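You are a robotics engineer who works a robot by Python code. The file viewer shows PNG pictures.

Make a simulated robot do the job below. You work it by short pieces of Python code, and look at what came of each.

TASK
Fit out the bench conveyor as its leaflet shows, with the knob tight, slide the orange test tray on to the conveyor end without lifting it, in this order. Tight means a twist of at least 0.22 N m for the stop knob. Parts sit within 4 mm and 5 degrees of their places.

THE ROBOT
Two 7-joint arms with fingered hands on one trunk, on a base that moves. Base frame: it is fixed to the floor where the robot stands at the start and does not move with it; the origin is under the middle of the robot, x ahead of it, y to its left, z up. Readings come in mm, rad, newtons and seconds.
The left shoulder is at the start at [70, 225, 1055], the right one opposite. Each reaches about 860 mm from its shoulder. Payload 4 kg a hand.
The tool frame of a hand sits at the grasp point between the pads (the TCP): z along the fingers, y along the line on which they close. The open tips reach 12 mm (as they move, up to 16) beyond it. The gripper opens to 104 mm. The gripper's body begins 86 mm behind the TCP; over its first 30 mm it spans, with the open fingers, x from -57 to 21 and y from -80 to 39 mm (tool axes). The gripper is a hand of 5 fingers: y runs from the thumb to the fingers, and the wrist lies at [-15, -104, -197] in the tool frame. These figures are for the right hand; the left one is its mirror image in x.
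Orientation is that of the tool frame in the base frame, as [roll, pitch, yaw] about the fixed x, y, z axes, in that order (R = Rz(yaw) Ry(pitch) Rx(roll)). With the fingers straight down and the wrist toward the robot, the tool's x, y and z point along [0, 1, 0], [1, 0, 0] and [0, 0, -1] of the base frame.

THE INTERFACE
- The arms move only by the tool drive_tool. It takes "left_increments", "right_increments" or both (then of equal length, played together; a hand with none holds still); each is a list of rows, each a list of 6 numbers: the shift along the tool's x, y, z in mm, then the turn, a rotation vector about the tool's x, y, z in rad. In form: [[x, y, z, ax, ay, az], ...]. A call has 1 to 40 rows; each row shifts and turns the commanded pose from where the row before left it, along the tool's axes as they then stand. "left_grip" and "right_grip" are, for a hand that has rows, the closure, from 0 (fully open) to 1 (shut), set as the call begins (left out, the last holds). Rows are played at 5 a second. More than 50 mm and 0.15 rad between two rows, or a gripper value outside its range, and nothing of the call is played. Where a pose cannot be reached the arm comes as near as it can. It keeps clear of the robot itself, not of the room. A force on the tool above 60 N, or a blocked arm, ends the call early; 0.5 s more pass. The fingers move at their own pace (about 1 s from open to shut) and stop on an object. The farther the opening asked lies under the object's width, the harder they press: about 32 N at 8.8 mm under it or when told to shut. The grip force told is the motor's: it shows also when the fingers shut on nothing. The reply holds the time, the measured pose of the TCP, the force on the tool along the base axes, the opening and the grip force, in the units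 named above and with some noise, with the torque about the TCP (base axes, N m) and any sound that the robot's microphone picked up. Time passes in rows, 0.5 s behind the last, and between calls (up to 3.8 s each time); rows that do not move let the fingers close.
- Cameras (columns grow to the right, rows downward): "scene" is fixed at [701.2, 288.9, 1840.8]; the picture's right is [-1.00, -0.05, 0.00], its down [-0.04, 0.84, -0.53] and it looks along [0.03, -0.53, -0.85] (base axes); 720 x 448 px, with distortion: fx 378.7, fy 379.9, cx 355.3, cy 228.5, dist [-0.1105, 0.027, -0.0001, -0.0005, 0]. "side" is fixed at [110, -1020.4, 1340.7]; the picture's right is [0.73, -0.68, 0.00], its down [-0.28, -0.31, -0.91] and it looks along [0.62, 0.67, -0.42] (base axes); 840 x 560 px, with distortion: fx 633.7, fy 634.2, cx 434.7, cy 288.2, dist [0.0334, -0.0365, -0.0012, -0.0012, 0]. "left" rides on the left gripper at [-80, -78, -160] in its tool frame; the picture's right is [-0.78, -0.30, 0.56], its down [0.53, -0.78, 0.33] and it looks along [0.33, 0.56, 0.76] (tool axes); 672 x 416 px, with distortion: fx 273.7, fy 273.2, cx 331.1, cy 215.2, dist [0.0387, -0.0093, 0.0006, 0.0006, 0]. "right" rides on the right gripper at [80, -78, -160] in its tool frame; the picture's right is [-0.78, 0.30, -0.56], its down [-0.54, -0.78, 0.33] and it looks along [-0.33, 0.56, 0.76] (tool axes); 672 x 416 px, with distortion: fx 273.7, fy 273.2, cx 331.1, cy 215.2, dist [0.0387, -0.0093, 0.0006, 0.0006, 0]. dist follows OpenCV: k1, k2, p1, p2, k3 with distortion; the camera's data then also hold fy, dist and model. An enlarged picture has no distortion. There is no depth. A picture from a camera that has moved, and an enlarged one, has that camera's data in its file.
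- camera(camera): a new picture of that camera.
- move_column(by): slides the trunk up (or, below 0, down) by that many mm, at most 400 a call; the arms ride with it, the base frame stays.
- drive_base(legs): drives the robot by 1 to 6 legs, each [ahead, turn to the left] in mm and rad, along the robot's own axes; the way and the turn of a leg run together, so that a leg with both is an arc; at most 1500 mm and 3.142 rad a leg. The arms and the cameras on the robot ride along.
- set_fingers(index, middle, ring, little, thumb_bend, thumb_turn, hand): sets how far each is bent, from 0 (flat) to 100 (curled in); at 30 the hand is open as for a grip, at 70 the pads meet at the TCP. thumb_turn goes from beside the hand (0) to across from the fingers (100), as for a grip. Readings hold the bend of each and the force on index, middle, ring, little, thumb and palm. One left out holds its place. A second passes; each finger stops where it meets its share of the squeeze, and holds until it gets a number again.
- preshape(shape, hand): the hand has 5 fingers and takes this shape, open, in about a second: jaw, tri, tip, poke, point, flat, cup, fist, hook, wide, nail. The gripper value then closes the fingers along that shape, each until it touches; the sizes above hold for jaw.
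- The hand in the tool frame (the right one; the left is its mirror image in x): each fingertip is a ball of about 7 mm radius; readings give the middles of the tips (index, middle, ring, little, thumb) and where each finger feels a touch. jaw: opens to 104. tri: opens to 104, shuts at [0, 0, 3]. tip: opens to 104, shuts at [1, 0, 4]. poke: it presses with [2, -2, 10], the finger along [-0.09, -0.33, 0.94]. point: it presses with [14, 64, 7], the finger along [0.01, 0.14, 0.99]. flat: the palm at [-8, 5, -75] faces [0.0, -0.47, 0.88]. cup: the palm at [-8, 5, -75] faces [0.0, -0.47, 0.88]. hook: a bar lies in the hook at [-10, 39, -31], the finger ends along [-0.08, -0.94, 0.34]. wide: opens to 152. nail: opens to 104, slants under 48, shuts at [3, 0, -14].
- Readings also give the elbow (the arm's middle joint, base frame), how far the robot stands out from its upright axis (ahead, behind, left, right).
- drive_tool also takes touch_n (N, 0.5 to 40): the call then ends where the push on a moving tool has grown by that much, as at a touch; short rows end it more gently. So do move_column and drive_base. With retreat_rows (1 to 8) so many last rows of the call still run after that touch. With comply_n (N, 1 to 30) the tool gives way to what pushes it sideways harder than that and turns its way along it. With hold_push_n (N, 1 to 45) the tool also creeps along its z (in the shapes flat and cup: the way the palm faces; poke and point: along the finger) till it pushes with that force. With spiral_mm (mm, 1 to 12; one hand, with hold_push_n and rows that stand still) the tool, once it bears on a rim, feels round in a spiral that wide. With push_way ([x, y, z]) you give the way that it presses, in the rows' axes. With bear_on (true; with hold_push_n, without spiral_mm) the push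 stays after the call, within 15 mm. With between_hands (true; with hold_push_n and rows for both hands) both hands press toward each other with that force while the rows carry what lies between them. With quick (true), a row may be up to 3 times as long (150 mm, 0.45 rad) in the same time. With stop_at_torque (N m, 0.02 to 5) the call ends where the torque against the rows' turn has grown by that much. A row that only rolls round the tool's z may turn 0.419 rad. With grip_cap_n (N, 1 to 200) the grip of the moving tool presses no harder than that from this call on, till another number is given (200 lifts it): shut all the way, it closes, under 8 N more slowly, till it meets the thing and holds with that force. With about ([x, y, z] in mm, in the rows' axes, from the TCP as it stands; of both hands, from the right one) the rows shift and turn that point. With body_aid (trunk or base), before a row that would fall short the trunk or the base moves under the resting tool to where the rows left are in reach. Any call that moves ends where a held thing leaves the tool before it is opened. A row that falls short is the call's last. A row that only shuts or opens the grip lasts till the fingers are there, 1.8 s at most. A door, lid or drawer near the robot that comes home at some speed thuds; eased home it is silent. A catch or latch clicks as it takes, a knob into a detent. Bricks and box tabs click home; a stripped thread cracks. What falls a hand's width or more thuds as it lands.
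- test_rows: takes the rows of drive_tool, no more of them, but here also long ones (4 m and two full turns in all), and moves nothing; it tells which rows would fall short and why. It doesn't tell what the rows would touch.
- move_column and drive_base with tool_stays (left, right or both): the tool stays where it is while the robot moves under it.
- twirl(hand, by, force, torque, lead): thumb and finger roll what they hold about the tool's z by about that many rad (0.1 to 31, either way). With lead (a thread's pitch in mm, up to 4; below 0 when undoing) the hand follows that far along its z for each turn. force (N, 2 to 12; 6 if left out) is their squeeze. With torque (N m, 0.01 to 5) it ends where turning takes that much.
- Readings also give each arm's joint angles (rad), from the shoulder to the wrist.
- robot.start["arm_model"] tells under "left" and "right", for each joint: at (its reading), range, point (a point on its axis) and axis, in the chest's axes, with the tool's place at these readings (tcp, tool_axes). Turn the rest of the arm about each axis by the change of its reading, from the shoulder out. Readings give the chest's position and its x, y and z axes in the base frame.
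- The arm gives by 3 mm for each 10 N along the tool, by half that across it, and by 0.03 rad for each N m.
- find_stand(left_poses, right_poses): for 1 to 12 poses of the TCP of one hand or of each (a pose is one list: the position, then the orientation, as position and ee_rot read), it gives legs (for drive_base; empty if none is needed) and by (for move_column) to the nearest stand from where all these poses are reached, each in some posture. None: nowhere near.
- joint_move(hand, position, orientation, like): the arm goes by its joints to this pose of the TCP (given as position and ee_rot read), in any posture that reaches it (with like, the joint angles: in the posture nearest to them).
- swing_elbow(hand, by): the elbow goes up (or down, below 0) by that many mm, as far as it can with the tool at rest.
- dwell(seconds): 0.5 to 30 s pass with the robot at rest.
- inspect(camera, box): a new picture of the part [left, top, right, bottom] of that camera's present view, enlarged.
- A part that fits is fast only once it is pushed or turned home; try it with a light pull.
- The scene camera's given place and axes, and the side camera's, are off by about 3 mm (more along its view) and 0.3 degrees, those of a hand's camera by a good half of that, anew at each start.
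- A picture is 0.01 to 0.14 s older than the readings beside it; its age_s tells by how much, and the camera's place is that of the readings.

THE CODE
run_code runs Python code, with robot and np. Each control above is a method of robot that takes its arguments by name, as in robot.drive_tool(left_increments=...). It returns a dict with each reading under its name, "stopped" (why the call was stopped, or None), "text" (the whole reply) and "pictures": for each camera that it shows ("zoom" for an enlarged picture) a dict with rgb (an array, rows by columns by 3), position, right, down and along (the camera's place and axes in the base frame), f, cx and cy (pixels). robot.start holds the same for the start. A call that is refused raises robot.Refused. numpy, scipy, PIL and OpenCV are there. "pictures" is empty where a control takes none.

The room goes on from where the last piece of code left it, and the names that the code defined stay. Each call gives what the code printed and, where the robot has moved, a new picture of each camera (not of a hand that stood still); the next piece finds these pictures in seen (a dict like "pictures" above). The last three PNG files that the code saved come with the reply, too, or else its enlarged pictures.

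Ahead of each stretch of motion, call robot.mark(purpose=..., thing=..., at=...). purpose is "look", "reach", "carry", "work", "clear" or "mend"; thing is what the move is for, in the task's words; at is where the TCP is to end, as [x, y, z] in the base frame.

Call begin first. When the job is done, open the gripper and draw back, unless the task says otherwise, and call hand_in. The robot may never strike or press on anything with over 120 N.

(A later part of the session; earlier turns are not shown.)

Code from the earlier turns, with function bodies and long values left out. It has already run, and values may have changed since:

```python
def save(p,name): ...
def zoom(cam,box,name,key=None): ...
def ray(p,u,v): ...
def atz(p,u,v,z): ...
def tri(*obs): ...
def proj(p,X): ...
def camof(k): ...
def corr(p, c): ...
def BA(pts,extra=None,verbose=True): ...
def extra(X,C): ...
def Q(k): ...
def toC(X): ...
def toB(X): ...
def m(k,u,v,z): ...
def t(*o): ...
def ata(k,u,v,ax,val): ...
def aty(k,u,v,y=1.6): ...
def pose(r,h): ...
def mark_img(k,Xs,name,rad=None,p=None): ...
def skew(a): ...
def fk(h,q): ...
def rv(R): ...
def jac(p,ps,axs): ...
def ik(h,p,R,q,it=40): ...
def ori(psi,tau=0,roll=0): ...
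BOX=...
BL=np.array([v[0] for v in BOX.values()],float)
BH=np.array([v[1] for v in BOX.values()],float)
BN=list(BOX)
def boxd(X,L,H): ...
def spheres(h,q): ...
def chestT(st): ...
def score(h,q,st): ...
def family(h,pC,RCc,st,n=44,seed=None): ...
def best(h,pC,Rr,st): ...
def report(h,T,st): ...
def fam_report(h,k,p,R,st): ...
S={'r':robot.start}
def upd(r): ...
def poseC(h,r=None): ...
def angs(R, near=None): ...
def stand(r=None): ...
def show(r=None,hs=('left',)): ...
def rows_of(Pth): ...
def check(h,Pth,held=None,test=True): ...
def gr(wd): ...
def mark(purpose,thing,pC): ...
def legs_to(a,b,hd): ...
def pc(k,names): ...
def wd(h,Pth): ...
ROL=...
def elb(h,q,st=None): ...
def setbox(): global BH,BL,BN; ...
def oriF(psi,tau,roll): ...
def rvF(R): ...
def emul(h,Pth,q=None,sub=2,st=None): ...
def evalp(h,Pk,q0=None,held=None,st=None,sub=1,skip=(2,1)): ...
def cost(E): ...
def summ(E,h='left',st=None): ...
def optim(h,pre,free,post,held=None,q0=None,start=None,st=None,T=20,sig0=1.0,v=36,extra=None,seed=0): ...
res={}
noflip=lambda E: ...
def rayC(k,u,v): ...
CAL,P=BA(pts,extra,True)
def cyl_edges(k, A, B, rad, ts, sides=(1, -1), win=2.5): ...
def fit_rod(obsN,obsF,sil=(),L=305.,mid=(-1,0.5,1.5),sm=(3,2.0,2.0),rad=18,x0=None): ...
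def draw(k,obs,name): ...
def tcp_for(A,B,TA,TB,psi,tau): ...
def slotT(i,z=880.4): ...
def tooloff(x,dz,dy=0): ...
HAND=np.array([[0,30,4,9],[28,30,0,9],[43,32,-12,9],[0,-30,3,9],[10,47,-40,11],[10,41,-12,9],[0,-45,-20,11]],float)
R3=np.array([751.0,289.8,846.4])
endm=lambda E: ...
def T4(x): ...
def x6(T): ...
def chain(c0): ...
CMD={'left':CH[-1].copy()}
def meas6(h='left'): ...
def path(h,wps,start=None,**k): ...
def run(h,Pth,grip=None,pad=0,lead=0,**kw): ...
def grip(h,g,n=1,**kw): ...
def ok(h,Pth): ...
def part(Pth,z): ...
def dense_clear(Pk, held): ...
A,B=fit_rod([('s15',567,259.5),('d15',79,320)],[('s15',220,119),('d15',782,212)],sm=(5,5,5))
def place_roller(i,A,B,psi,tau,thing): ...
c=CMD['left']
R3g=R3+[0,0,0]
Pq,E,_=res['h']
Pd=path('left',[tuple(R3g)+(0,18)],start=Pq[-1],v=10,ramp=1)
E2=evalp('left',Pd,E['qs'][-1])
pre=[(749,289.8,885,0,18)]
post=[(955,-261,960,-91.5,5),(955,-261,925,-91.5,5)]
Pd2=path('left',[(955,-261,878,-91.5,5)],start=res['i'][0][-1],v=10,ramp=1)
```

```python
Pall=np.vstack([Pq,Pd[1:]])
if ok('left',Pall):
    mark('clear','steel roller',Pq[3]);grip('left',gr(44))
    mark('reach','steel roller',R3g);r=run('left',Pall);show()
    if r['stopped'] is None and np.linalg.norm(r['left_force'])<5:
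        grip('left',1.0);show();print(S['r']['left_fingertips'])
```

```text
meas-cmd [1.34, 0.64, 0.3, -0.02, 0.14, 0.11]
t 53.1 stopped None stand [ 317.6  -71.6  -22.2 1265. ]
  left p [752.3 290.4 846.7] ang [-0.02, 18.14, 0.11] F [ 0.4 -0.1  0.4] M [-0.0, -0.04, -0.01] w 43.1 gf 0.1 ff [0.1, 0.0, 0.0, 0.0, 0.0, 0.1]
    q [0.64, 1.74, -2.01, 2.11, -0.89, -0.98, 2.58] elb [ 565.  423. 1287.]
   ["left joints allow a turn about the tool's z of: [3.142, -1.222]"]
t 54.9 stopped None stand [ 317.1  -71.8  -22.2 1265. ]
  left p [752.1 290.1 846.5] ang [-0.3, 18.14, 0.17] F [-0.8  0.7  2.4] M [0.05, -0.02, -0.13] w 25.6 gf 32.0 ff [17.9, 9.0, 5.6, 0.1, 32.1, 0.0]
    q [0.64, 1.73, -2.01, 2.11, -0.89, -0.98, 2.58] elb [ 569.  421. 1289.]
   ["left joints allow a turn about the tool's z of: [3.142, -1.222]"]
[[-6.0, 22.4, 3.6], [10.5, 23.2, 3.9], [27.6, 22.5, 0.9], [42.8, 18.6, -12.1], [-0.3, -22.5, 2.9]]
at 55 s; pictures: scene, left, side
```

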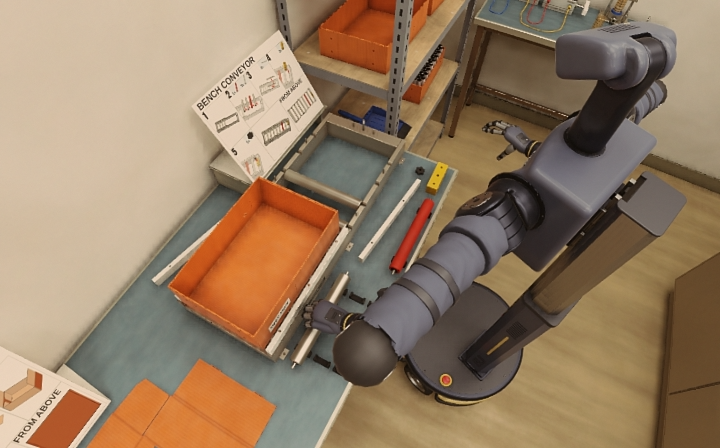

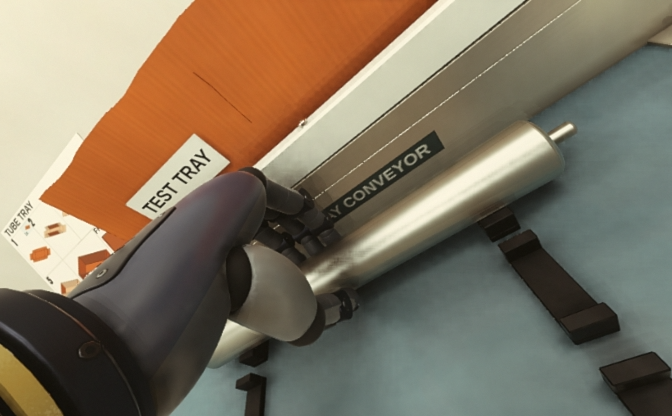

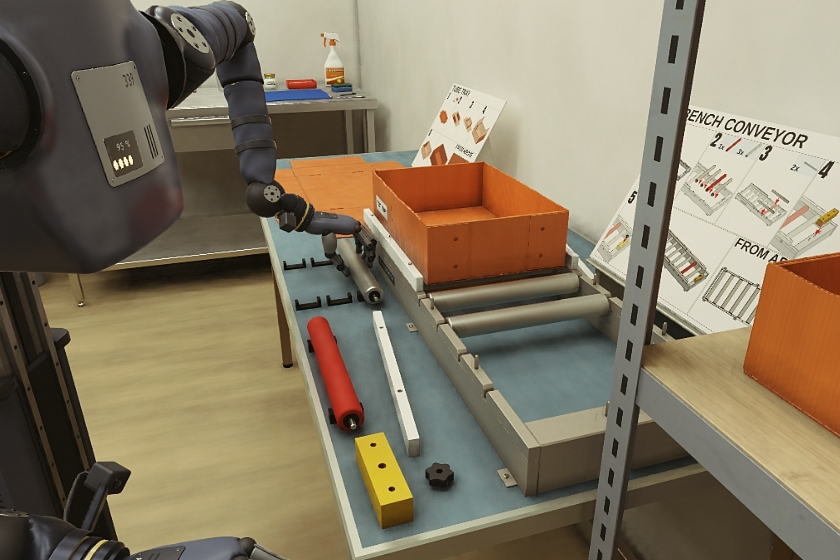

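```python
Pq=res['i'][0];summ(evalp('left',Pq,held=ROL))
if ok('left',Pq):
    mark('carry','steel roller',(954,-261,880));run('left',Pq);show()
    zoom('side',[460,280,670,390],'b.png','d17');zoom('scene',[290,105,410,185],'c.png','s16');zoom('left',[470,50,630,200],'a.png','l10')
    p,R=poseC('left')
    for k in ('l10','d17','s16'): print(k,[proj(Q(k),toB(p+R@x)) for x in (A,B)])
```

```text
n 28 err 0.8 lim 0.17 j 2 row 7 room 48 self 169 held 25 dqmax 0.25 qend [1.16, 0.38, -1.24, 0.97, -1.45, 0.95, 2.28] elb [ 775.   97. 1145.] cost 11.0
  meas-cmd [0.04, -0.87, -1.7, 0.04, -0.27, -0.06]
t 61.7 stopped None stand [ 318.   -73.4  -22.2 1266.4]
  left p [ 955.  -261.9  923.3] ang [-91.46, 4.73, -0.06] F [ 0.2 -0.8 -2.6] M [0.01, -0.02, 0.0] w 24.4 gf 31.8 ff [15.6, 9.8, 4.1, 0.0, 29.7, 0.0]
    q [1.18, 0.39, -1.31, 0.98, -1.4, 0.92, 2.28] elb [ 777.   99. 1155.]
   ["left joints allow a turn about the tool's z of: [0.524, -0.349]"]
l10 [array([377.5, 194. ]), array([-624.1,  845.7])]
d17 [array([111. , 409.8]), array([922. , 266.4])]
s16 [array([589.7, 296.1]), array([145.1, 131. ])]
at 62 s; pictures: scene, left, side, b.png, c.png, a.png
```

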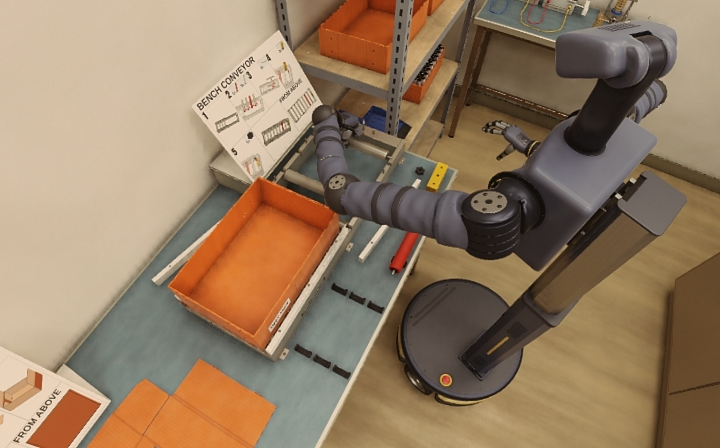

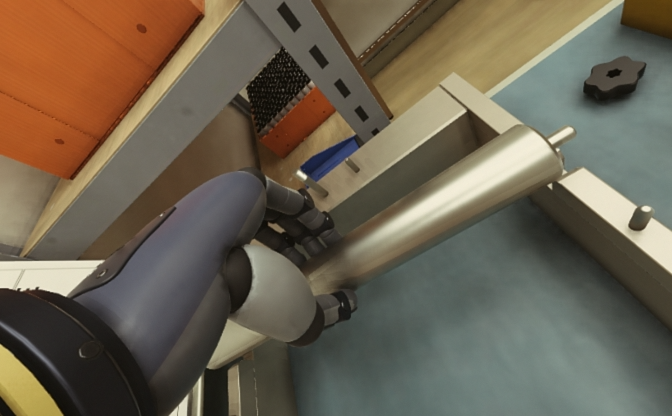

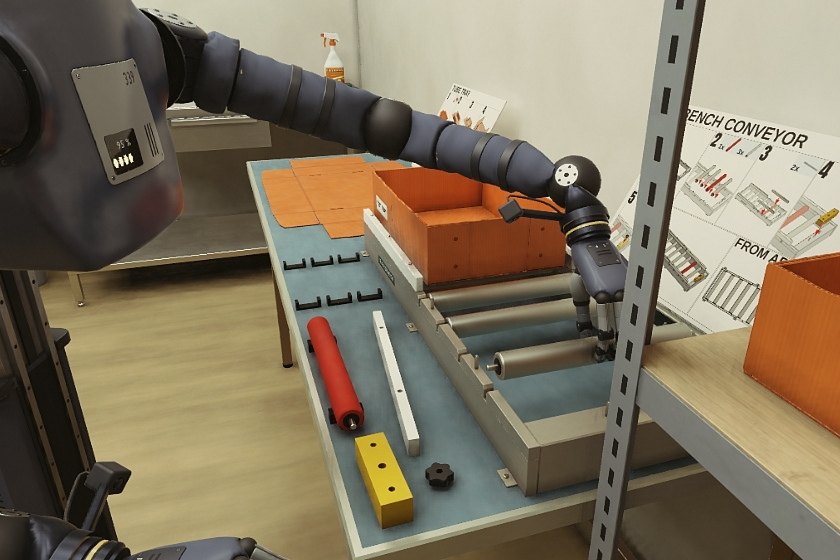

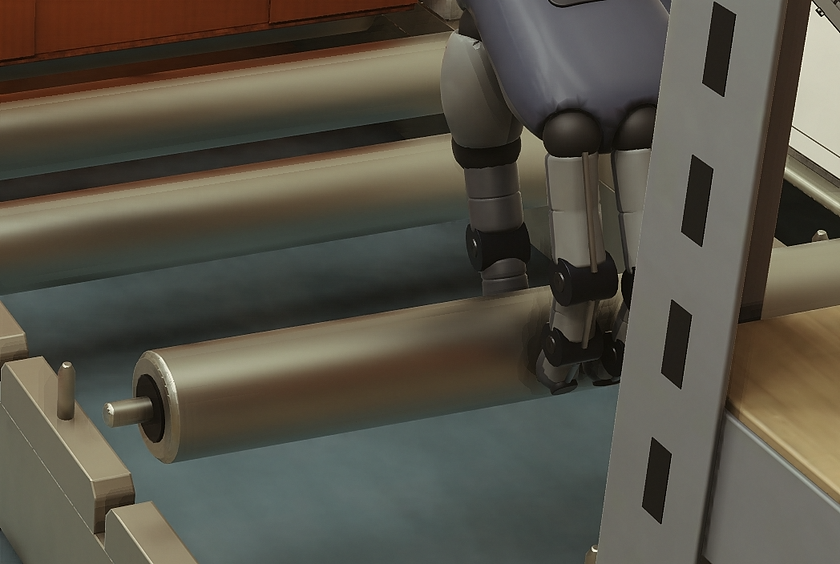

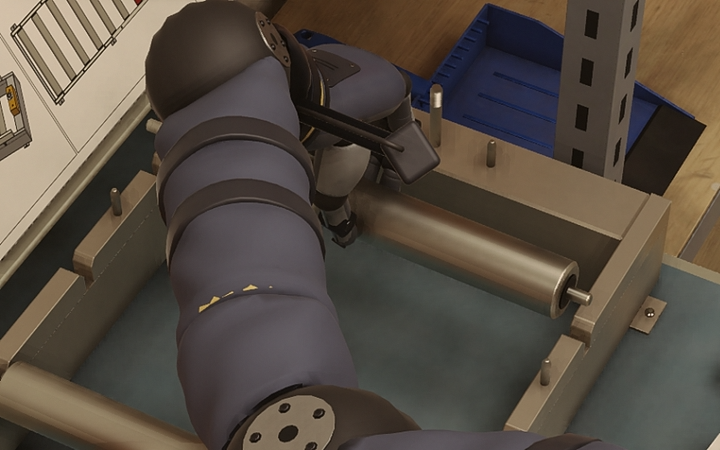

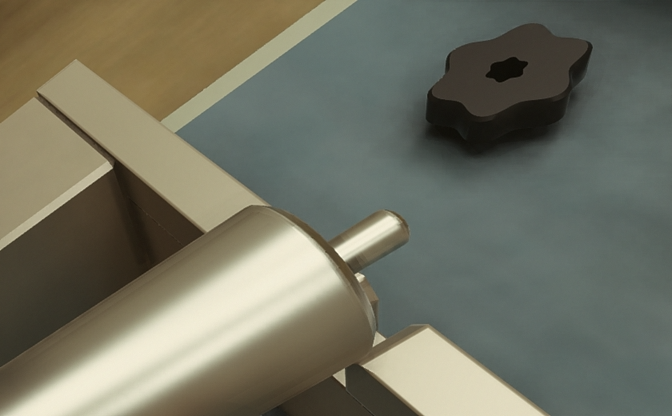

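```python
p,R=poseC('left');oN=[('s16',589.5,299.5),('d17',108,414)];oF=[('s16',149,125)]
A,B=fit_rod(oN,oF,sm=(5,3,3))
sil=cyl_edges('d17',p+R@A,p+R@B,18,[.1,.15,.2,.25,.3,.35,.4,.79,.82,.85],win=3)+cyl_edges('s16',p+R@A,p+R@B,18,np.linspace(.1,.38,8))
A,B=fit_rod(oN,oF,sil,sm=(5,3,3))
place_roller(4,A,B,-91.5,5,'steel roller')
zoom('side',[460,290,670,410],'b.png','d18');zoom('scene',[290,105,410,185],'c.png','s17')
```

```text
tool [-154.2    2.3    1.4] [150.8  -2.4  -1.1] C [ 800.8 -260.4  922.3] [1105.8 -263.3  924.1] cost 0.2 13
tool [-153.9    2.9    2.1] [151.1  -1.6  -0.1] C [ 801.1 -261.   921.6] [1106.2 -264.2  923.2] cost 6.4 47
[955.38, -259.67, 882.52, -91.01, 5.19, -0.31]
 n 11 err 0.1 lim 0.73 j 7 row 1 room 67 self 162 held 99 dqmax 0.01 qend [1.12, 0.35, -1.29, 0.87, -1.37, 0.87, 2.18] elb [ 769.   87. 1132.] cost 3.7
  meas-cmd [-0.83, 0.33, 1.48, -0.11, -0.17, -0.14]
t 64.2 stopped None stand [ 317.4  -73.1  -22.2 1266.4]
  left p [ 954.5 -259.3  881.5] ang [-91.12, 5.02, -0.46] F [ 0.1  0.2 -1.8] M [0.0, -0.08, -0.06] w 24.7 gf 31.7 ff [15.8, 9.9, 4.0, 0.0, 29.5, 0.0]
    q [1.12, 0.34, -1.29, 0.87, -1.37, 0.88, 2.18] elb [ 772.   86. 1136.]
   ["left joints allow a turn about the tool's z of: [0.349, -0.349]"]
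at 64 s; pictures: scene, left, side, b.png, c.png
```

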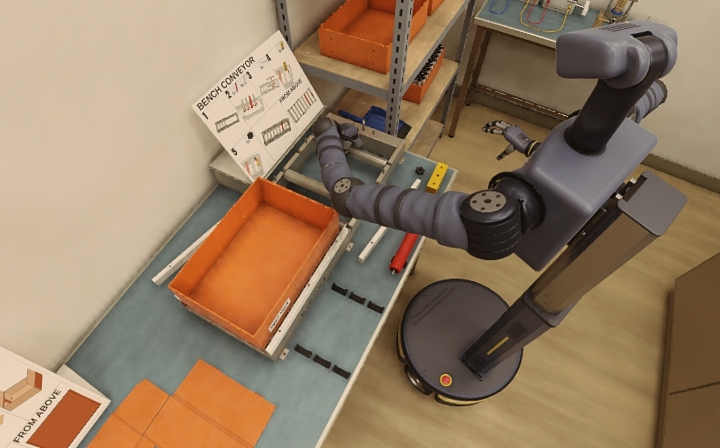

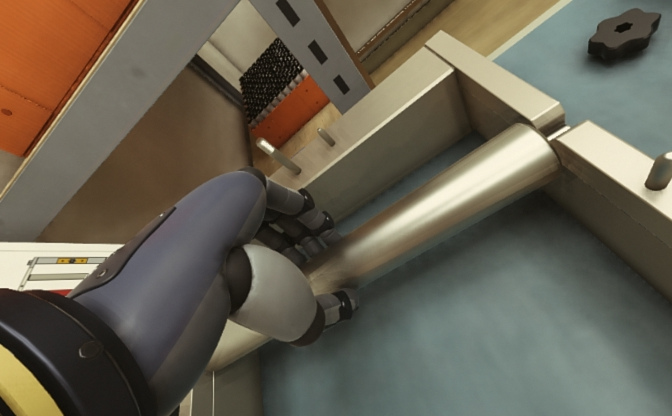

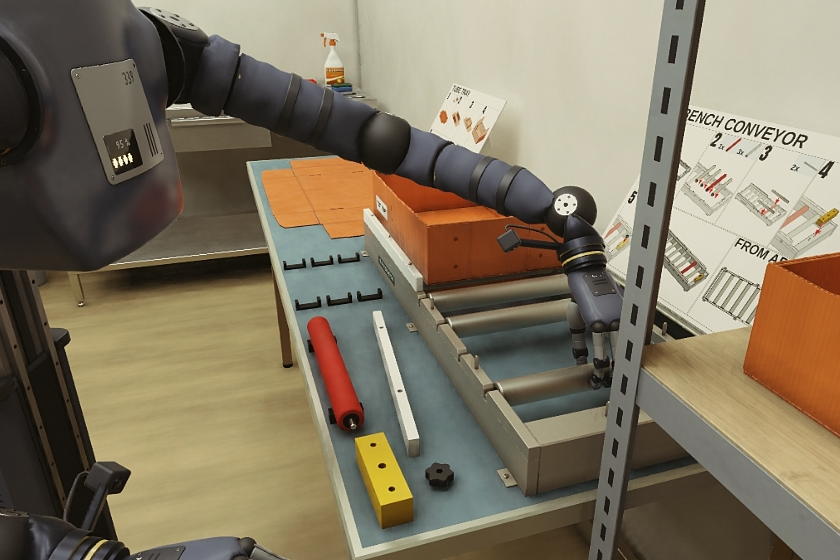

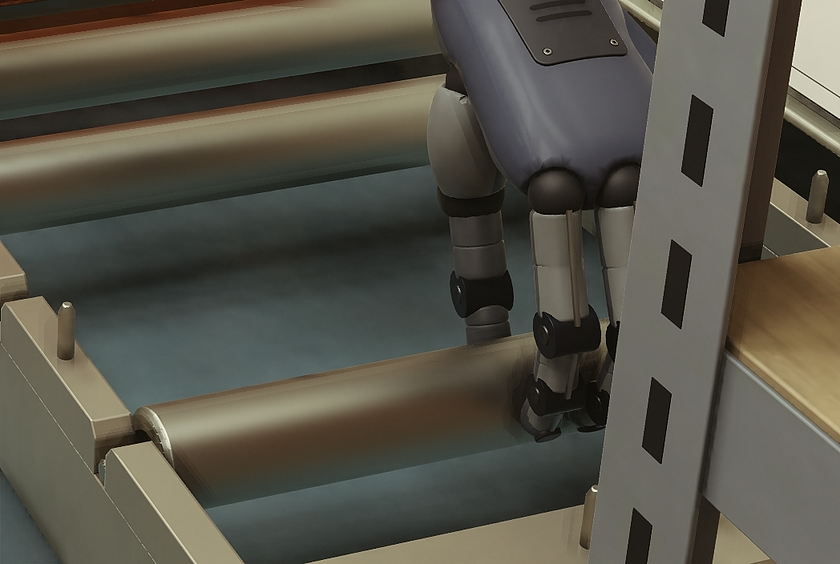

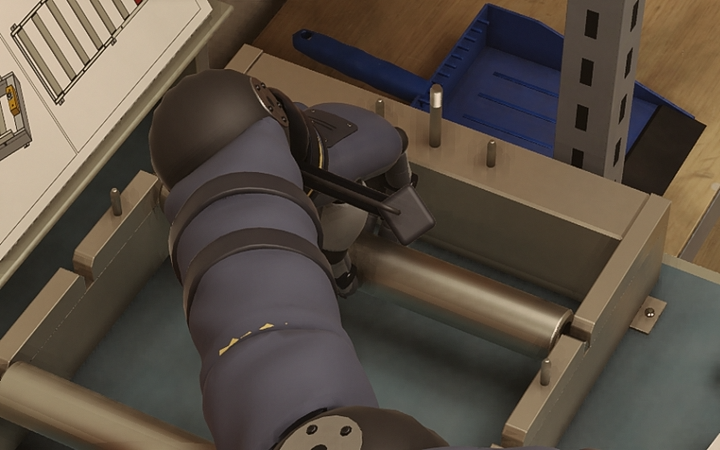

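```python
BOX['rol4']=([815,-279,862],[1093,-243,898.5]);del BOX['red'];BOX['stud']=([949,-364,890],[958,-355,942]);setbox()
for k in ['Rrs','Rre','railA_h1','railA_h2','y1','y2','y3','knob','spinN_top','spinF_top','stud_top']: print(k,toC(P[k]))
RED=(toC(P['Rrs'])+toC(P['Rre']))/2;print(RED)
def seqplan(plans,q0=None,start=None,T=12,st=None):
    out=[];q=q0;s0=start
    for pre,free,post,held in plans:
        if len(free): Pk,E,F=optim('left',pre,free,post,held,q0=q,start=s0,T=T,extra=endm,st=st)
        else: Pk=path('left',pre+post,start=s0,v=10,ramp=1);E=evalp('left',Pk,q,st=st);summ(E,st=st);F=None
        out.append((Pk,E,F));q=E['qs'][-1];s0=Pk[-1]
    return out
c=CMD['left']
pl=[([tooloff(c,-32)],[(880,-220,975,-65,0),(700,-100,950,-15,-15)],[tuple(RED+[0,0,35])+(0,-15)],HAND),
([],[],[tuple(RED)+(0,-15)],None),
([tuple(RED+[0,0,35])+(0,-15)],[(720,-100,950,-20,-15),(880,-150,960,-70,-8)],[(955,-166,925,-91,-5)],ROL),
([],[],[(955,-166,880,-91,-5)],None),
([(955,-166,915,-91,-5)],[(900,-150,965,-70,0),(770,-110,950,-20,5)],[(719,-98,885,-6,8)],HAND),
([],[],[(719,-98,843,-6,8)],None),
([(719,-98,880,-6,8)],[(780,-120,960,-3,8),(1000,-140,970,0,8)],[(1101,-141,940,0,8)],None)]
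O=seqplan(pl,T=10)
```

```text
Rrs [634.9  82.1 847. ]
Rre [ 634.7 -224.6  846.9]
railA_h1 [731.9  18.4 851.1]
railA_h2 [ 710.6 -171.1  851.2]
y1 [ 646.9 -280.4  857.5]
y2 [ 647.8 -320.2  857.6]
y3 [ 648.5 -360.1  857.5]
knob [ 713.7 -330.   839.9]
spinN_top [ 913.1 -360.2  914.4]
spinF_top [ 993.3 -360.7  913.8]
stud_top [ 953.  -359.4  941.9]
[634.8 -71.3 846.9]
evals 191 [[918.0, -203.0, 976.0, -65.0, -12.0], [700.0, -57.0, 911.0, -15.0, -15.0]]
 n 19 err 131.2 lim 0.0 j 7 row 6 room 40 self -55 held 18 dqmax 0.53 qend [-0.62, -0.38, 0.29, 2.51, -2.86, 1.41, 3.0] elb [ 271.   63. 1004.] cost 194.3
 n 5 err 130.6 lim 0.0 j 4 row 1 room 58 self -57 held 99 dqmax 0.02 qend [-0.7, -0.39, 0.27, 2.51, -2.86, 1.33, 3.0] elb [ 253.   67. 1018.] cost 179.3
evals 207 [[719.0, -80.0, 918.0, -21.0, -13.0], [874.0, -117.0, 979.0, -53.0, -1.0]]
 n 18 err 129.9 lim 0.0 j 4 row 1 room 34 self -58 held 6 dqmax 0.16 qend [0.77, 0.15, -0.18, 1.17, -2.41, 1.62, 2.15] elb [ 707.   59. 1045.] cost 199.4
 n 6 err 0.1 lim 0.39 j 6 row 1 room 24 self 102 held 99 dqmax 0.02 qend [0.73, 0.14, -0.19, 1.09, -2.42, 1.53, 2.09] elb [ 698.   60. 1035.] cost 4.9
evals 206 [[911.0, -149.0, 949.0, -77.0, 0.0], [806.0, -86.0, 932.0, -29.0, 10.0]]
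 n 17 err 120.0 lim 0.0 j 5 row 11 room 24 self -53 held 20 dqmax 0.2 qend [-0.55, -0.23, 0.16, 2.38, -2.86, 1.0, 3.0] elb [301.  98. 981.] cost 140.4
 n 6 err 119.5 lim 0.0 j 5 row 1 room 26 self -53 held 99 dqmax 0.03 qend [-0.56, -0.22, 0.14, 2.25, -2.86, 0.85, 3.0] elb [297. 104. 983.] cost 173.5
evals 149 [[813.0, -89.0, 899.0, -21.0, -1.0], [923.0, -134.0, 1001.0, -24.0, -5.0]]
 n 17 err 131.2 lim 0.0 j 5 row 1 room -3 self -52 held 99 dqmax 0.2 qend [0.8, 0.12, 0.13, 0.94, -2.86, 0.94, 3.0] elb [ 714.   54. 1054.] cost 205.0
at 64 s; pictures: none, as the robot has not moved
```

```python
post=[tuple(RED+[0,0,35])+(0,-10)]
cand=[]
for tm in (35,45,55):
  for ps_ in (-75,-60,-45):
    for zz in (935,965):
      for am in (900,840):
        F=[((955+am)/2,-235,zz,(-91+ps_)/2,tm*0.7),(am,-185,zz,ps_+12,tm),(740,-110,945,-12,10)]
        Pk=path('left',[tooloff(c,-32)]+F+post,v=36);E=evalp('left',Pk,held=HAND);cand.append((cost(E)+endm(E),F))
cand.sort(key=lambda x:x[0]);print([(round(a),b) for a,b in cand[:4]])
res['j']=optim('left',[tooloff(c,-32)],cand[0][1],post,HAND,T=35,extra=endm)
print(np.round(res['j'][1]['qs'][::2],2).tolist())
```

```text
[(38, [(897.5, -235, 965, -83.0, 31.499999999999996), (840, -185, 965, -63, 45), (740, -110, 945, -12, 10)]), (49, [(897.5, -235, 965, -75.5, 38.5), (840, -185, 965, -48, 55), (740, -110, 945, -12, 10)]), (54, [(927.5, -235, 965, -83.0, 31.499999999999996), (900, -185, 965, -63, 45), (740, -110, 945, -12, 10)]), (62, [(897.5, -235, 965, -83.0, 38.5), (840, -185, 965, -63, 55), (740, -110, 945, -12, 10)])]
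evals 525 [[944.0, -201.0, 995.0, -81.0, 27.0], [931.0, -192.0, 984.0, -61.0, 43.0], [777.0, -107.0, 959.0, -18.0, -5.0]]
 n 26 err 0.8 lim 0.07 j 4 row 25 room 28 self 46 held 44 dqmax 0.38 qend [1.26, 0.57, -2.09, 2.44, 0.55, -1.72, 2.41] elb [ 779.  158. 1168.] cost 15.0
[[1.12, 0.34, -1.29, 0.87, -1.37, 0.88, 2.18], [1.15, 0.38, -1.3, 0.94, -1.38, 0.89, 2.24], [1.15, 0.56, -1.24, 1.2, -1.35, 0.85, 2.34], [1.02, 0.75, -1.12, 1.43, -1.27, 0.66, 2.32], [0.85, 0.83, -1.06, 1.58, -1.26, 0.36, 2.32], [1.01, 0.92, -1.47, 1.72, -1.1, -0.17, 2.31], [1.29, 0.92, -1.87, 1.91, -0.53, -0.59, 1.94], [1.45, 0.89, -1.99, 2.06, -0.09, -0.83, 1.73], [1.55, 0.84, -2.02, 2.14, 0.26, -1.01, 1.65], [1.61, 0.8, -2.01, 2.2, 0.56, -1.16, 1.65], [1.59, 0.77, -1.99, 2.28, 0.74, -1.34, 1.79], [1.47, 0.7, -2.01, 2.38, 0.69, -1.52, 2.08], [1.32, 0.61, -2.06, 2.43, 0.59, -1.67, 2.32], [1.26, 0.57, -2.09, 2.44, 0.55, -1.72, 2.41]]
at 64 s; pictures: none, as the robot has not moved
```

```python
TR_=-17
pl=[([tooloff(c,-32)],res['j'][2],[tuple(RED+[0,0,35])+(0,TR_)],HAND),
([],[],[tuple(RED)+(0,TR_)],None),
([tuple(RED+[0,0,35])+(0,TR_)],[(720,-100,945,-20,-15),(880,-150,960,-70,-8)],[(955,-166,925,-91,-5)],ROL),
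([],[],[(955,-166,880,-91,-5)],None),
([(955,-166,915,-91,-5)],[(900,-150,965,-70,0),(770,-110,950,-20,5)],[(719,-98,885,-6,8)],HAND),
([],[],[(719,-98,843,-6,8)],None),
([(719,-98,880,-6,8)],[(780,-120,960,-3,8),(1000,-140,970,0,8)],[(1101,-141,940,0,8)],None)]
O=seqplan(pl,T=12)
for o in O[:3]: dense_clear(o[0],ROL if o is O[2] else HAND)
```

```text
evals 187 [[928.0, -206.0, 989.0, -83.0, 25.0], [949.0, -210.0, 985.0, -58.0, 44.0], [759.0, -98.0, 944.0, -19.0, -4.0]]
 n 26 err 0.6 lim 0.1 j 4 row 26 room 33 self 70 held 37 dqmax 0.39 qend [1.29, 0.64, -2.05, 2.42, 0.67, -1.58, 2.32] elb [ 779.  179. 1182.] cost 13.0
 n 5 err 0.2 lim 0.11 j 4 row 1 room 57 self 70 held 99 dqmax 0.02 qend [1.23, 0.62, -2.1, 2.34, 0.58, -1.53, 2.33] elb [ 774.  176. 1164.] cost 1.9
evals 286 [[687.0, -174.0, 917.0, -25.0, -21.0], [900.0, -182.0, 983.0, -72.0, -13.0]]
 n 18 err 0.8 lim 0.11 j 4 row 3 room 57 self 70 held 23 dqmax 0.26 qend [1.36, 0.6, -1.65, 1.17, 1.88, -0.89, -0.79] elb [ 788.  160. 1207.] cost 7.9
 n 6 err 0.1 lim 0.92 j 3 row 2 room 69 self 192 held 99 dqmax 0.02 qend [1.28, 0.56, -1.65, 1.09, 1.89, -0.84, -0.86] elb [ 784.  149. 1183.] cost 2.2
evals 296 [[915.0, -161.0, 972.0, -57.0, -8.0], [774.0, -127.0, 946.0, -25.0, -1.0]]
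 n 17 err 0.4 lim 0.18 j 4 row 15 room 69 self 73 held 34 dqmax 0.3 qend [1.21, 0.58, -2.07, 2.31, 0.23, -1.79, 2.2] elb [ 775.  163. 1158.] cost 7.5
 n 6 err 0.1 lim 0.21 j 4 row 1 room 53 self 73 held 99 dqmax 0.02 qend [1.15, 0.56, -2.12, 2.2, 0.15, -1.72, 2.24] elb [ 768.  159. 1138.] cost 2.2
evals 319 [[856.0, -133.0, 888.0, 1.0, 10.0], [1005.0, -138.0, 925.0, 6.0, 9.0]]
 n 15 err 0.6 lim 0.24 j 4 row 3 room 48 self 73 held 99 dqmax 0.14 qend [1.43, 0.45, -1.82, 1.05, 0.79, -0.94, 1.4] elb [ 794.  111. 1219.] cost 5.8
 dense [(29, 'rol4'), (30, 'rol4')]
 dense [(999,), (999,)]
 dense [(22, 'rol2'), (22, 'rol2')]
at 64 s; pictures: none, as the robot has not moved
```

```python
Pall=np.vstack([O[0][0],O[1][0][1:]])
if ok('left',Pall):
    mark('clear','steel roller',Pall[3]);grip('left',gr(50))
    mark('reach','red roller',RED);r=run('left',Pall);show()
    if r['stopped'] is None and np.linalg.norm(r['left_force'])<5 and np.abs(meas6()-CMD['left']).max()<3:
        grip('left',1.0);show();print(S['r']['left_fingertips'])
```

```text
meas-cmd [-1.6, 1.77, -0.04, -0.13, 0.06, 0.17]
t 72.1 stopped None stand [ 317.2  -72.8  -22.2 1264.9]
  left p [633.2 -69.5 846.9] ang [-0.13, -16.94, 0.17] F [0.6 0.2 0. ] M [-0.02, 0.01, -0.01] w 50.3 gf 0.1 ff [0.0, 0.0, 0.0, 0.0, 0.0, 0.1]
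    q [1.2, 0.64, -2.06, 2.34, 0.57, -1.55, 2.3] elb [ 773.  184. 1158.]
   ["left joints allow a turn about the tool's z of: [1.396, -1.047]"]
t 74.3 stopped None stand [ 316.8  -72.9  -22.2 1265. ]
  left p [633.3 -69.9 846.9] ang [-0.42, -17.22, -0.06] F [-1.1 -0.8  2.9] M [-0.02, 0.05, -0.17] w 27.5 gf 31.8 ff [15.8, 8.1, 4.7, 0.0, 31.1, 0.1]
    q [1.2, 0.64, -2.06, 2.34, 0.57, -1.54, 2.29] elb [ 772.  180. 1156.]
   ["left joints allow a turn about the tool's z of: [1.396, -1.047]"]
[[-4.8, 23.8, 4.5], [12.2, 24.8, 3.5], [27.5, 24.4, 0.0], [42.7, 20.3, -12.2], [1.0, -19.6, 3.3]]
at 74 s; pictures: scene, left, side
```

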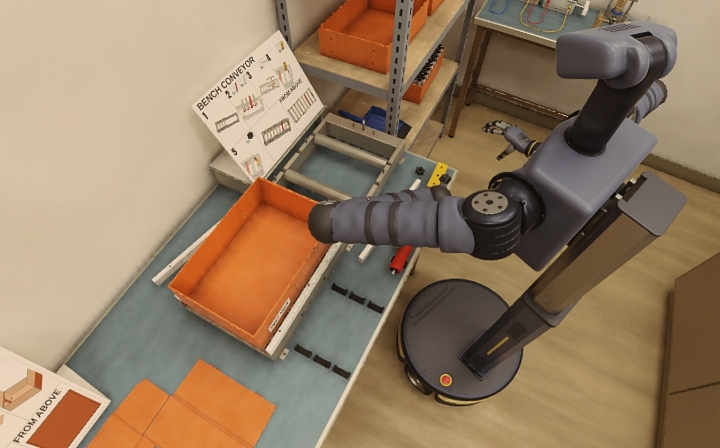

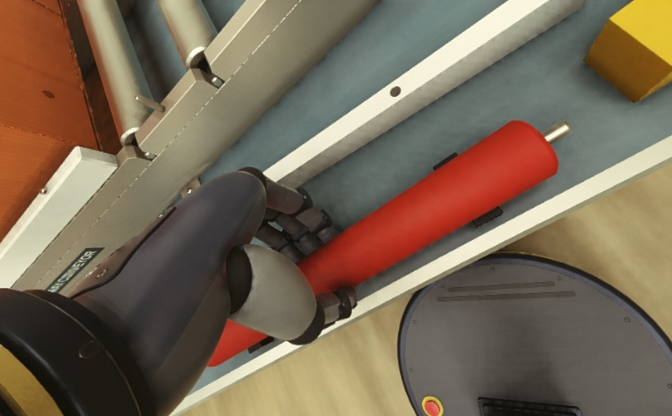

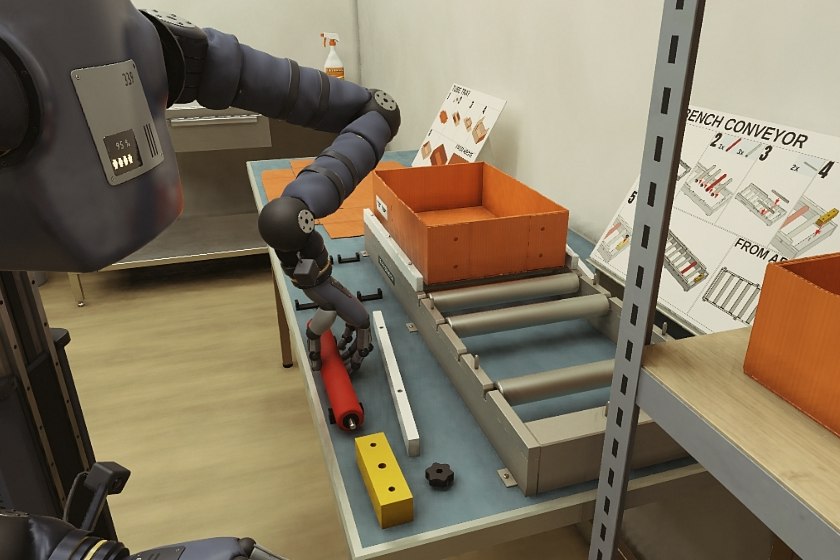

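```python
zoom('left',[330,20,470,130],'a.png','l11');print(proj(Q('l11'),P['railA_h2']))
BOX['yellow']=([628,-381,820],[668,-259,858]);BOX['knob']=([696,-347,820],[731,-313,840]);setbox()
pre=[tuple(RED+[0,0,38])+(0,TR_)]
res['k']=optim('left',pre,[(690,-140,935,-22,-19),(900,-178,975,-72,-11)],[(955,-166,925,-91.3,-5)],ROL,T=12,extra=endm,sig0=0.4)
Pq=res['k'][0]
if dense_clear(Pq,ROL)>14 and ok('left',Pq):
    mark('carry','red roller',(954,-166,880));run('left',Pq);show()
    zoom('side',[445,265,675,380],'b.png','d19');zoom('scene',[275,120,395,200],'c.png','s18')
    p,R=poseC('left')
    for k in ('d19','s18'): print(k,[proj(Q(k),toB(p+R@x)) for x in (A,B)])
```

```text
[323.7 260.1]
evals 284 [[676.0, -156.0, 916.0, -23.0, -23.0], [891.0, -172.0, 978.0, -71.0, -11.0]]
 n 18 err 0.8 lim 0.1 j 4 row 3 room 57 self 70 held 26 dqmax 0.29 qend [1.36, 0.59, -1.64, 1.17, 1.88, -0.9, -0.79] elb [ 788.  160. 1205.] cost 8.0
 dense [(22, 'pinN1'), (22, 'pinN1')]
  meas-cmd [1.22, 1.42, 0.3, -0.28, -0.19, 0.17]
t 79.1 stopped None stand [ 318.4  -72.   -22.2 1266.2]
  left p [ 956.2 -164.6  925.3] ang [-91.58, -5.19, 0.17] F [-0.4 -0.3 -4.3] M [-0.02, 0.04, -0.01] w 26.7 gf 31.9 ff [17.1, 8.9, 5.5, 0.0, 30.9, 0.0]
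    q [1.35, 0.6, -1.61, 1.17, 1.86, -0.91, -0.79] elb [ 788.  162. 1203.]
   ["left joints allow a turn about the tool's z of: [0.873, -3.142]"]
d19 [array([ 57.7, 318.6]), array([750.7, 202.6])]
s18 [array([601.1, 328.1]), array([148.1, 136.6])]
at 79 s; pictures: scene, left, side, a.png, b.png, c.png
```

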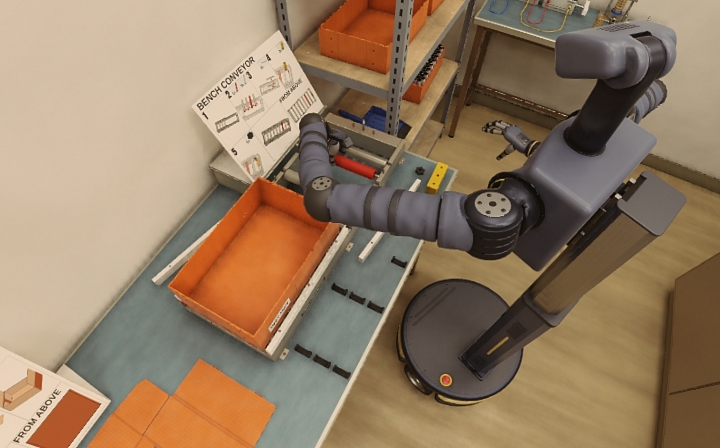

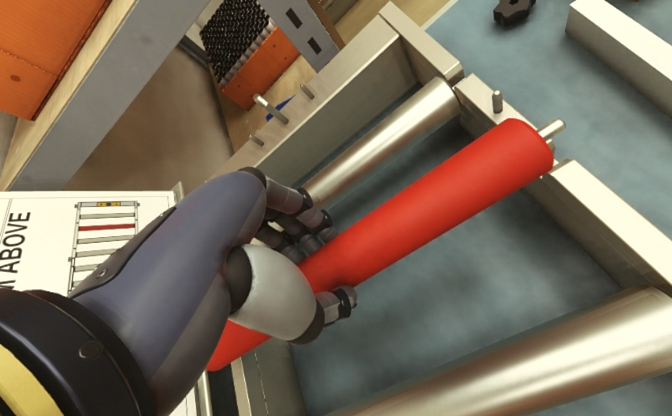

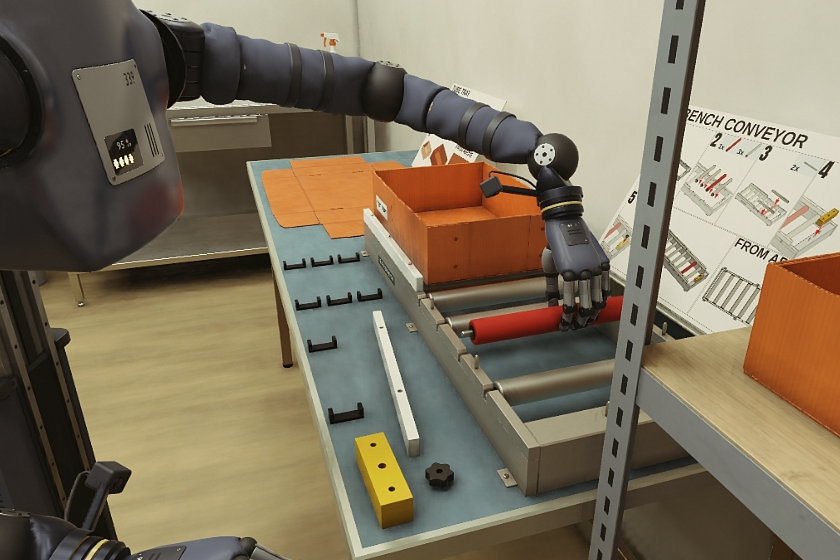

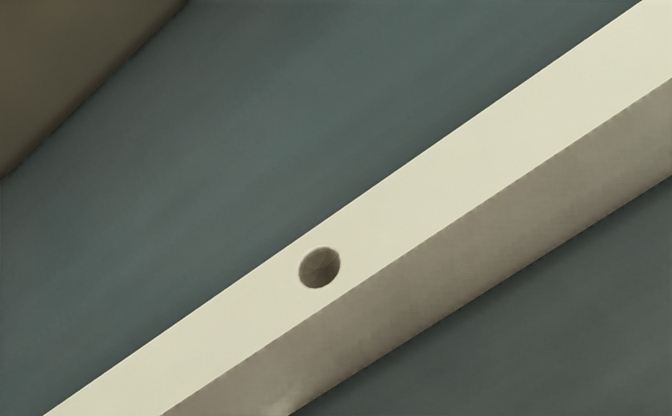

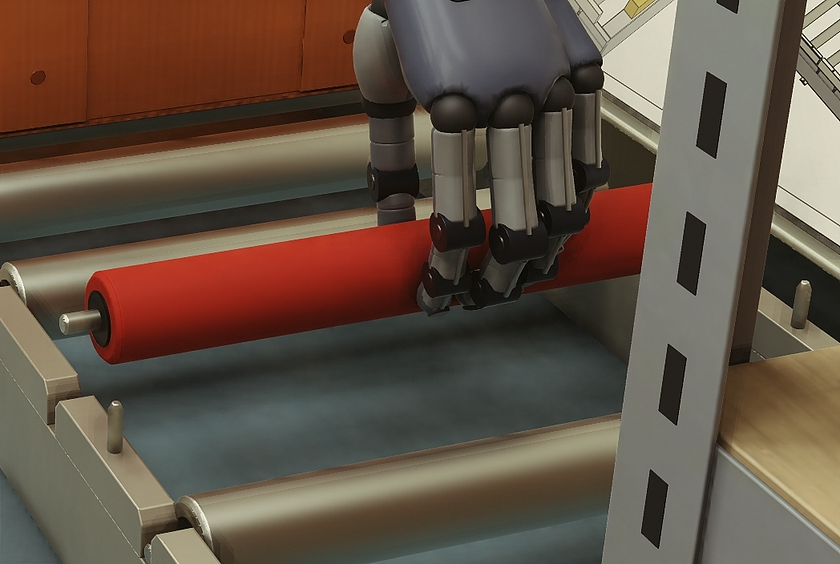

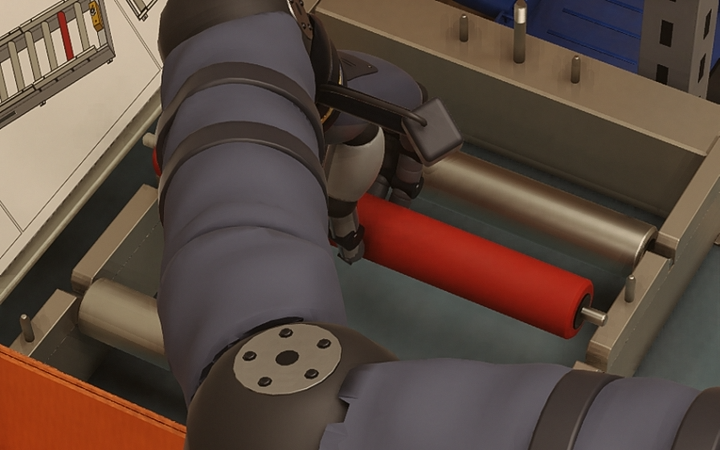

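```python
p,R=poseC('left');oN=[('s18',603,320.5),('d19',64,324)];oF=[('s18',146,139)]
A,B=fit_rod(oN,oF,sm=(5,3,3))
sil=cyl_edges('d19',p+R@A,p+R@B,18,[.1,.15,.2,.25,.3,.35,.4,.76,.79,.82],win=3)+cyl_edges('s18',p+R@A,p+R@B,18,np.linspace(.1,.38,8))
A,B=fit_rod(oN,oF,sil,sm=(5,3,3))
place_roller(3,A,B,-91.5,-5,'red roller')
zoom('side',[445,275,675,400],'b.png','d20');zoom('scene',[275,120,395,200],'c.png','s19')
```

```text
tool [-152.8    7.9    1.4] [152.   -2.8   1.3] C [ 803.3 -168.1  922.8] [1108.2 -165.9  924.7] cost 0.8 13
tool [-152.5    8.5    1.2] [152.5  -1.1   2.8] C [ 803.6 -168.8  922.9] [1108.8 -167.5  923. ] cost 3.6 47
[953.21, -163.45, 882.51, -91.74, -4.87, 0.03]
 n 11 err 0.0 lim 0.95 j 3 row 2 room 70 self 192 held 99 dqmax 0.01 qend [1.27, 0.56, -1.61, 1.11, 1.86, -0.86, -0.86] elb [ 784.  154. 1179.] cost 3.7
  meas-cmd [0.06, 0.27, 1.49, -0.06, -0.15, 0.03]
t 81.6 stopped None stand [ 318.1  -71.8  -22.2 1266.1]
  left p [ 953.3 -163.2  881.5] ang [-91.81, -5.02, 0.06] F [ 0.6  1.5 -2.6] M [0.03, -0.01, 0.08] w 26.6 gf 32.0 ff [16.6, 7.8, 5.1, 0.0, 29.9, 0.1]
    q [1.26, 0.56, -1.6, 1.1, 1.85, -0.87, -0.86] elb [ 785.  155. 1177.]
   ["left joints allow a turn about the tool's z of: [0.698, -0.349]"]
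at 82 s; pictures: scene, left, side, b.png, c.png
```

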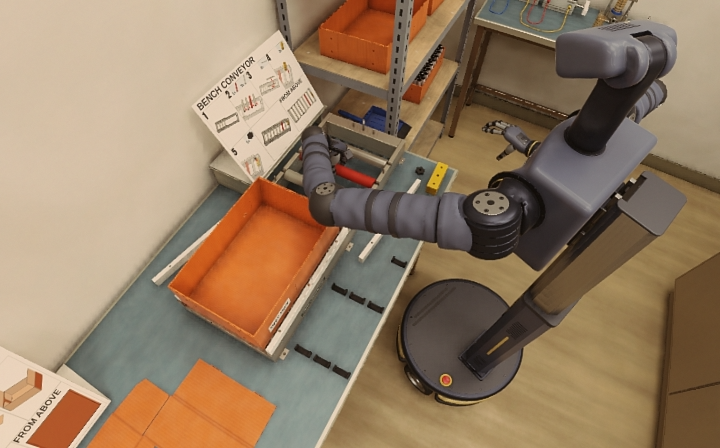

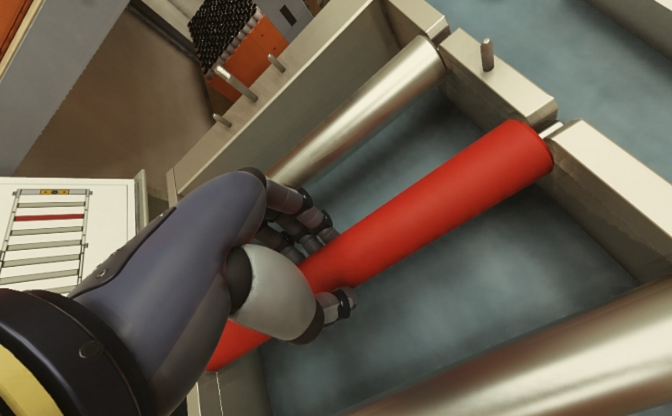

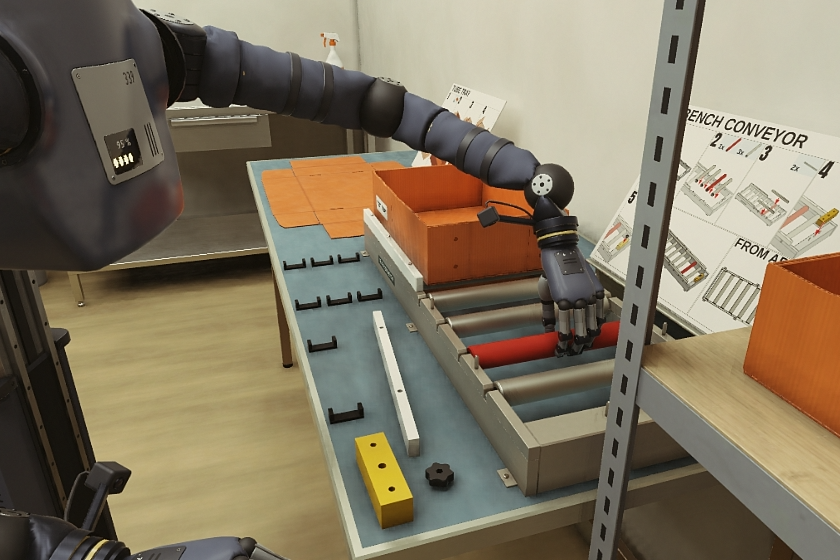

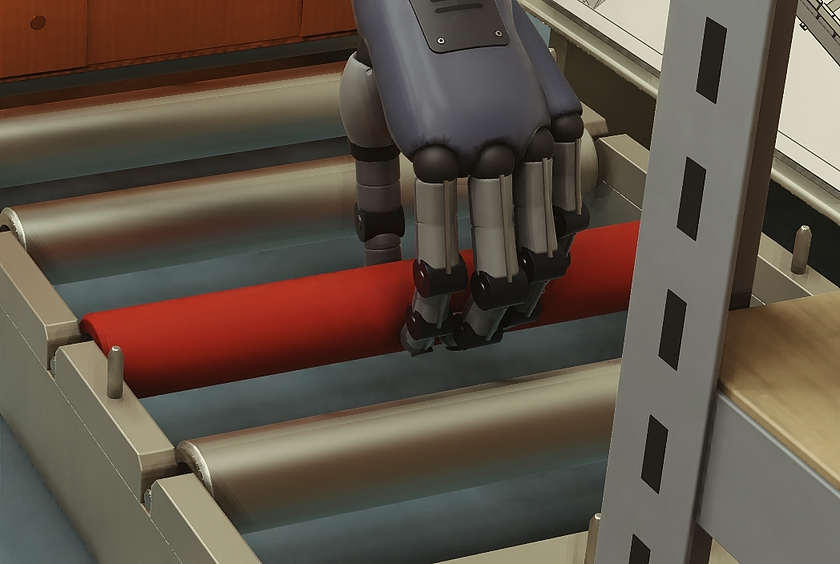

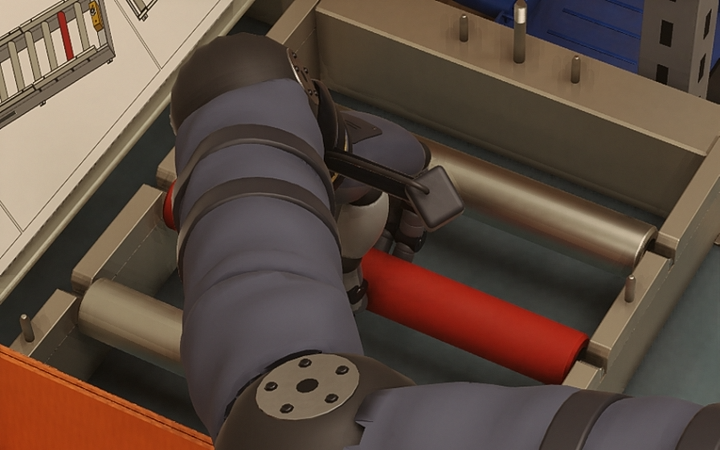

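```python
zoom('scene',[255,130,335,190],'a.png','s20')
zoom('side',[570,235,650,310],'b.png','d21')
zoom('left',[100,160,220,280],'c.png','l12')
```

```text
at 82 s; pictures: a.png, b.png, c.png
```

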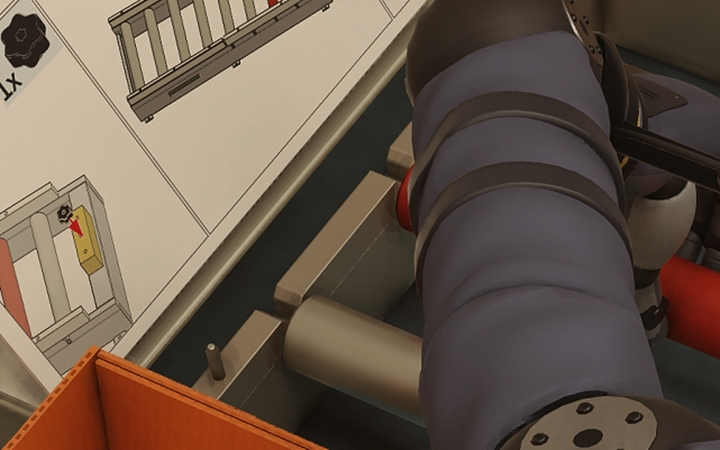

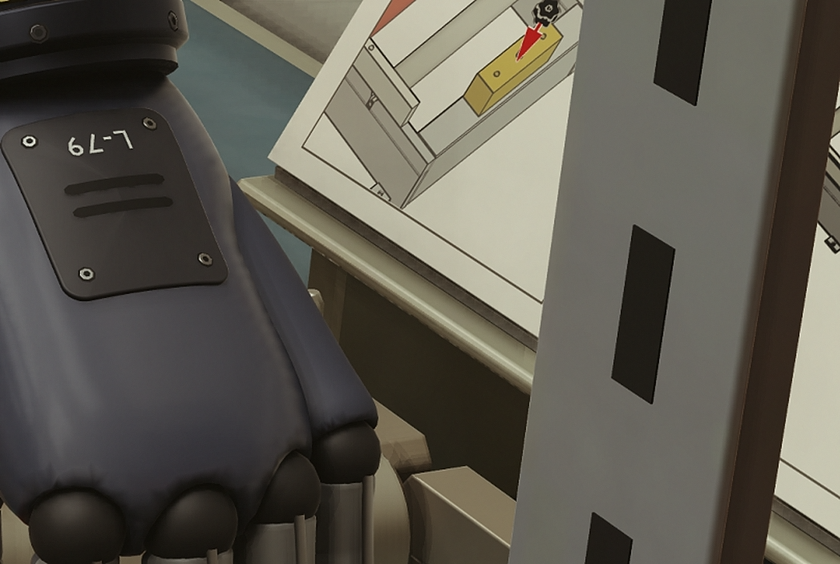

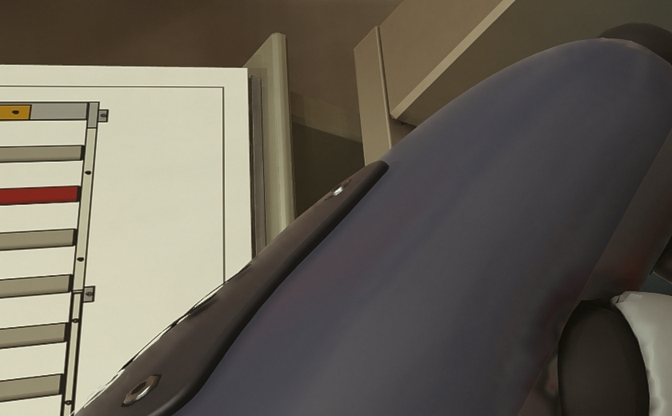

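```python
def line_az(obs):
    # line along b: intersect rays in the a-z plane
    A_=[];b_=[]
    for o in obs:
        oo,d=rayC(*o);n=np.array([d[2],-d[0]]);n/=np.linalg.norm(n);A_.append(n);b_.append(n@oo[[0,2]])
    x=np.linalg.lstsq(np.array(A_),np.array(b_),rcond=None)[0];return x,np.array(A_)@x-b_
print('leaflet bottom',line_az([('d21',269,159),('d21',538,338),('s20',126,357),('s20',260,199),('l12',247,68),('l12',251,250)]))
print('ledge front',line_az([('d21',240,187),('d21',530,392),('s20',150,369),('s20',300,191),('l12',286,40),('l12',294,215)]))
print('pinF1',ata('s20',211.5,347,2,913))
```

```text
leaflet bottom (array([1127.9,  918.8]), array([ 0. , -0.3,  0.2, -0.1,  0.2,  0. ]))
ledge front (array([1120.3,  910.9]), array([ 1.6, -0. ,  0. , -0.4, -0.6, -0.5]))
pinF1 [1102.5  -23.4  913. ]
at 82 s; pictures: none, as the robot has not moved
```

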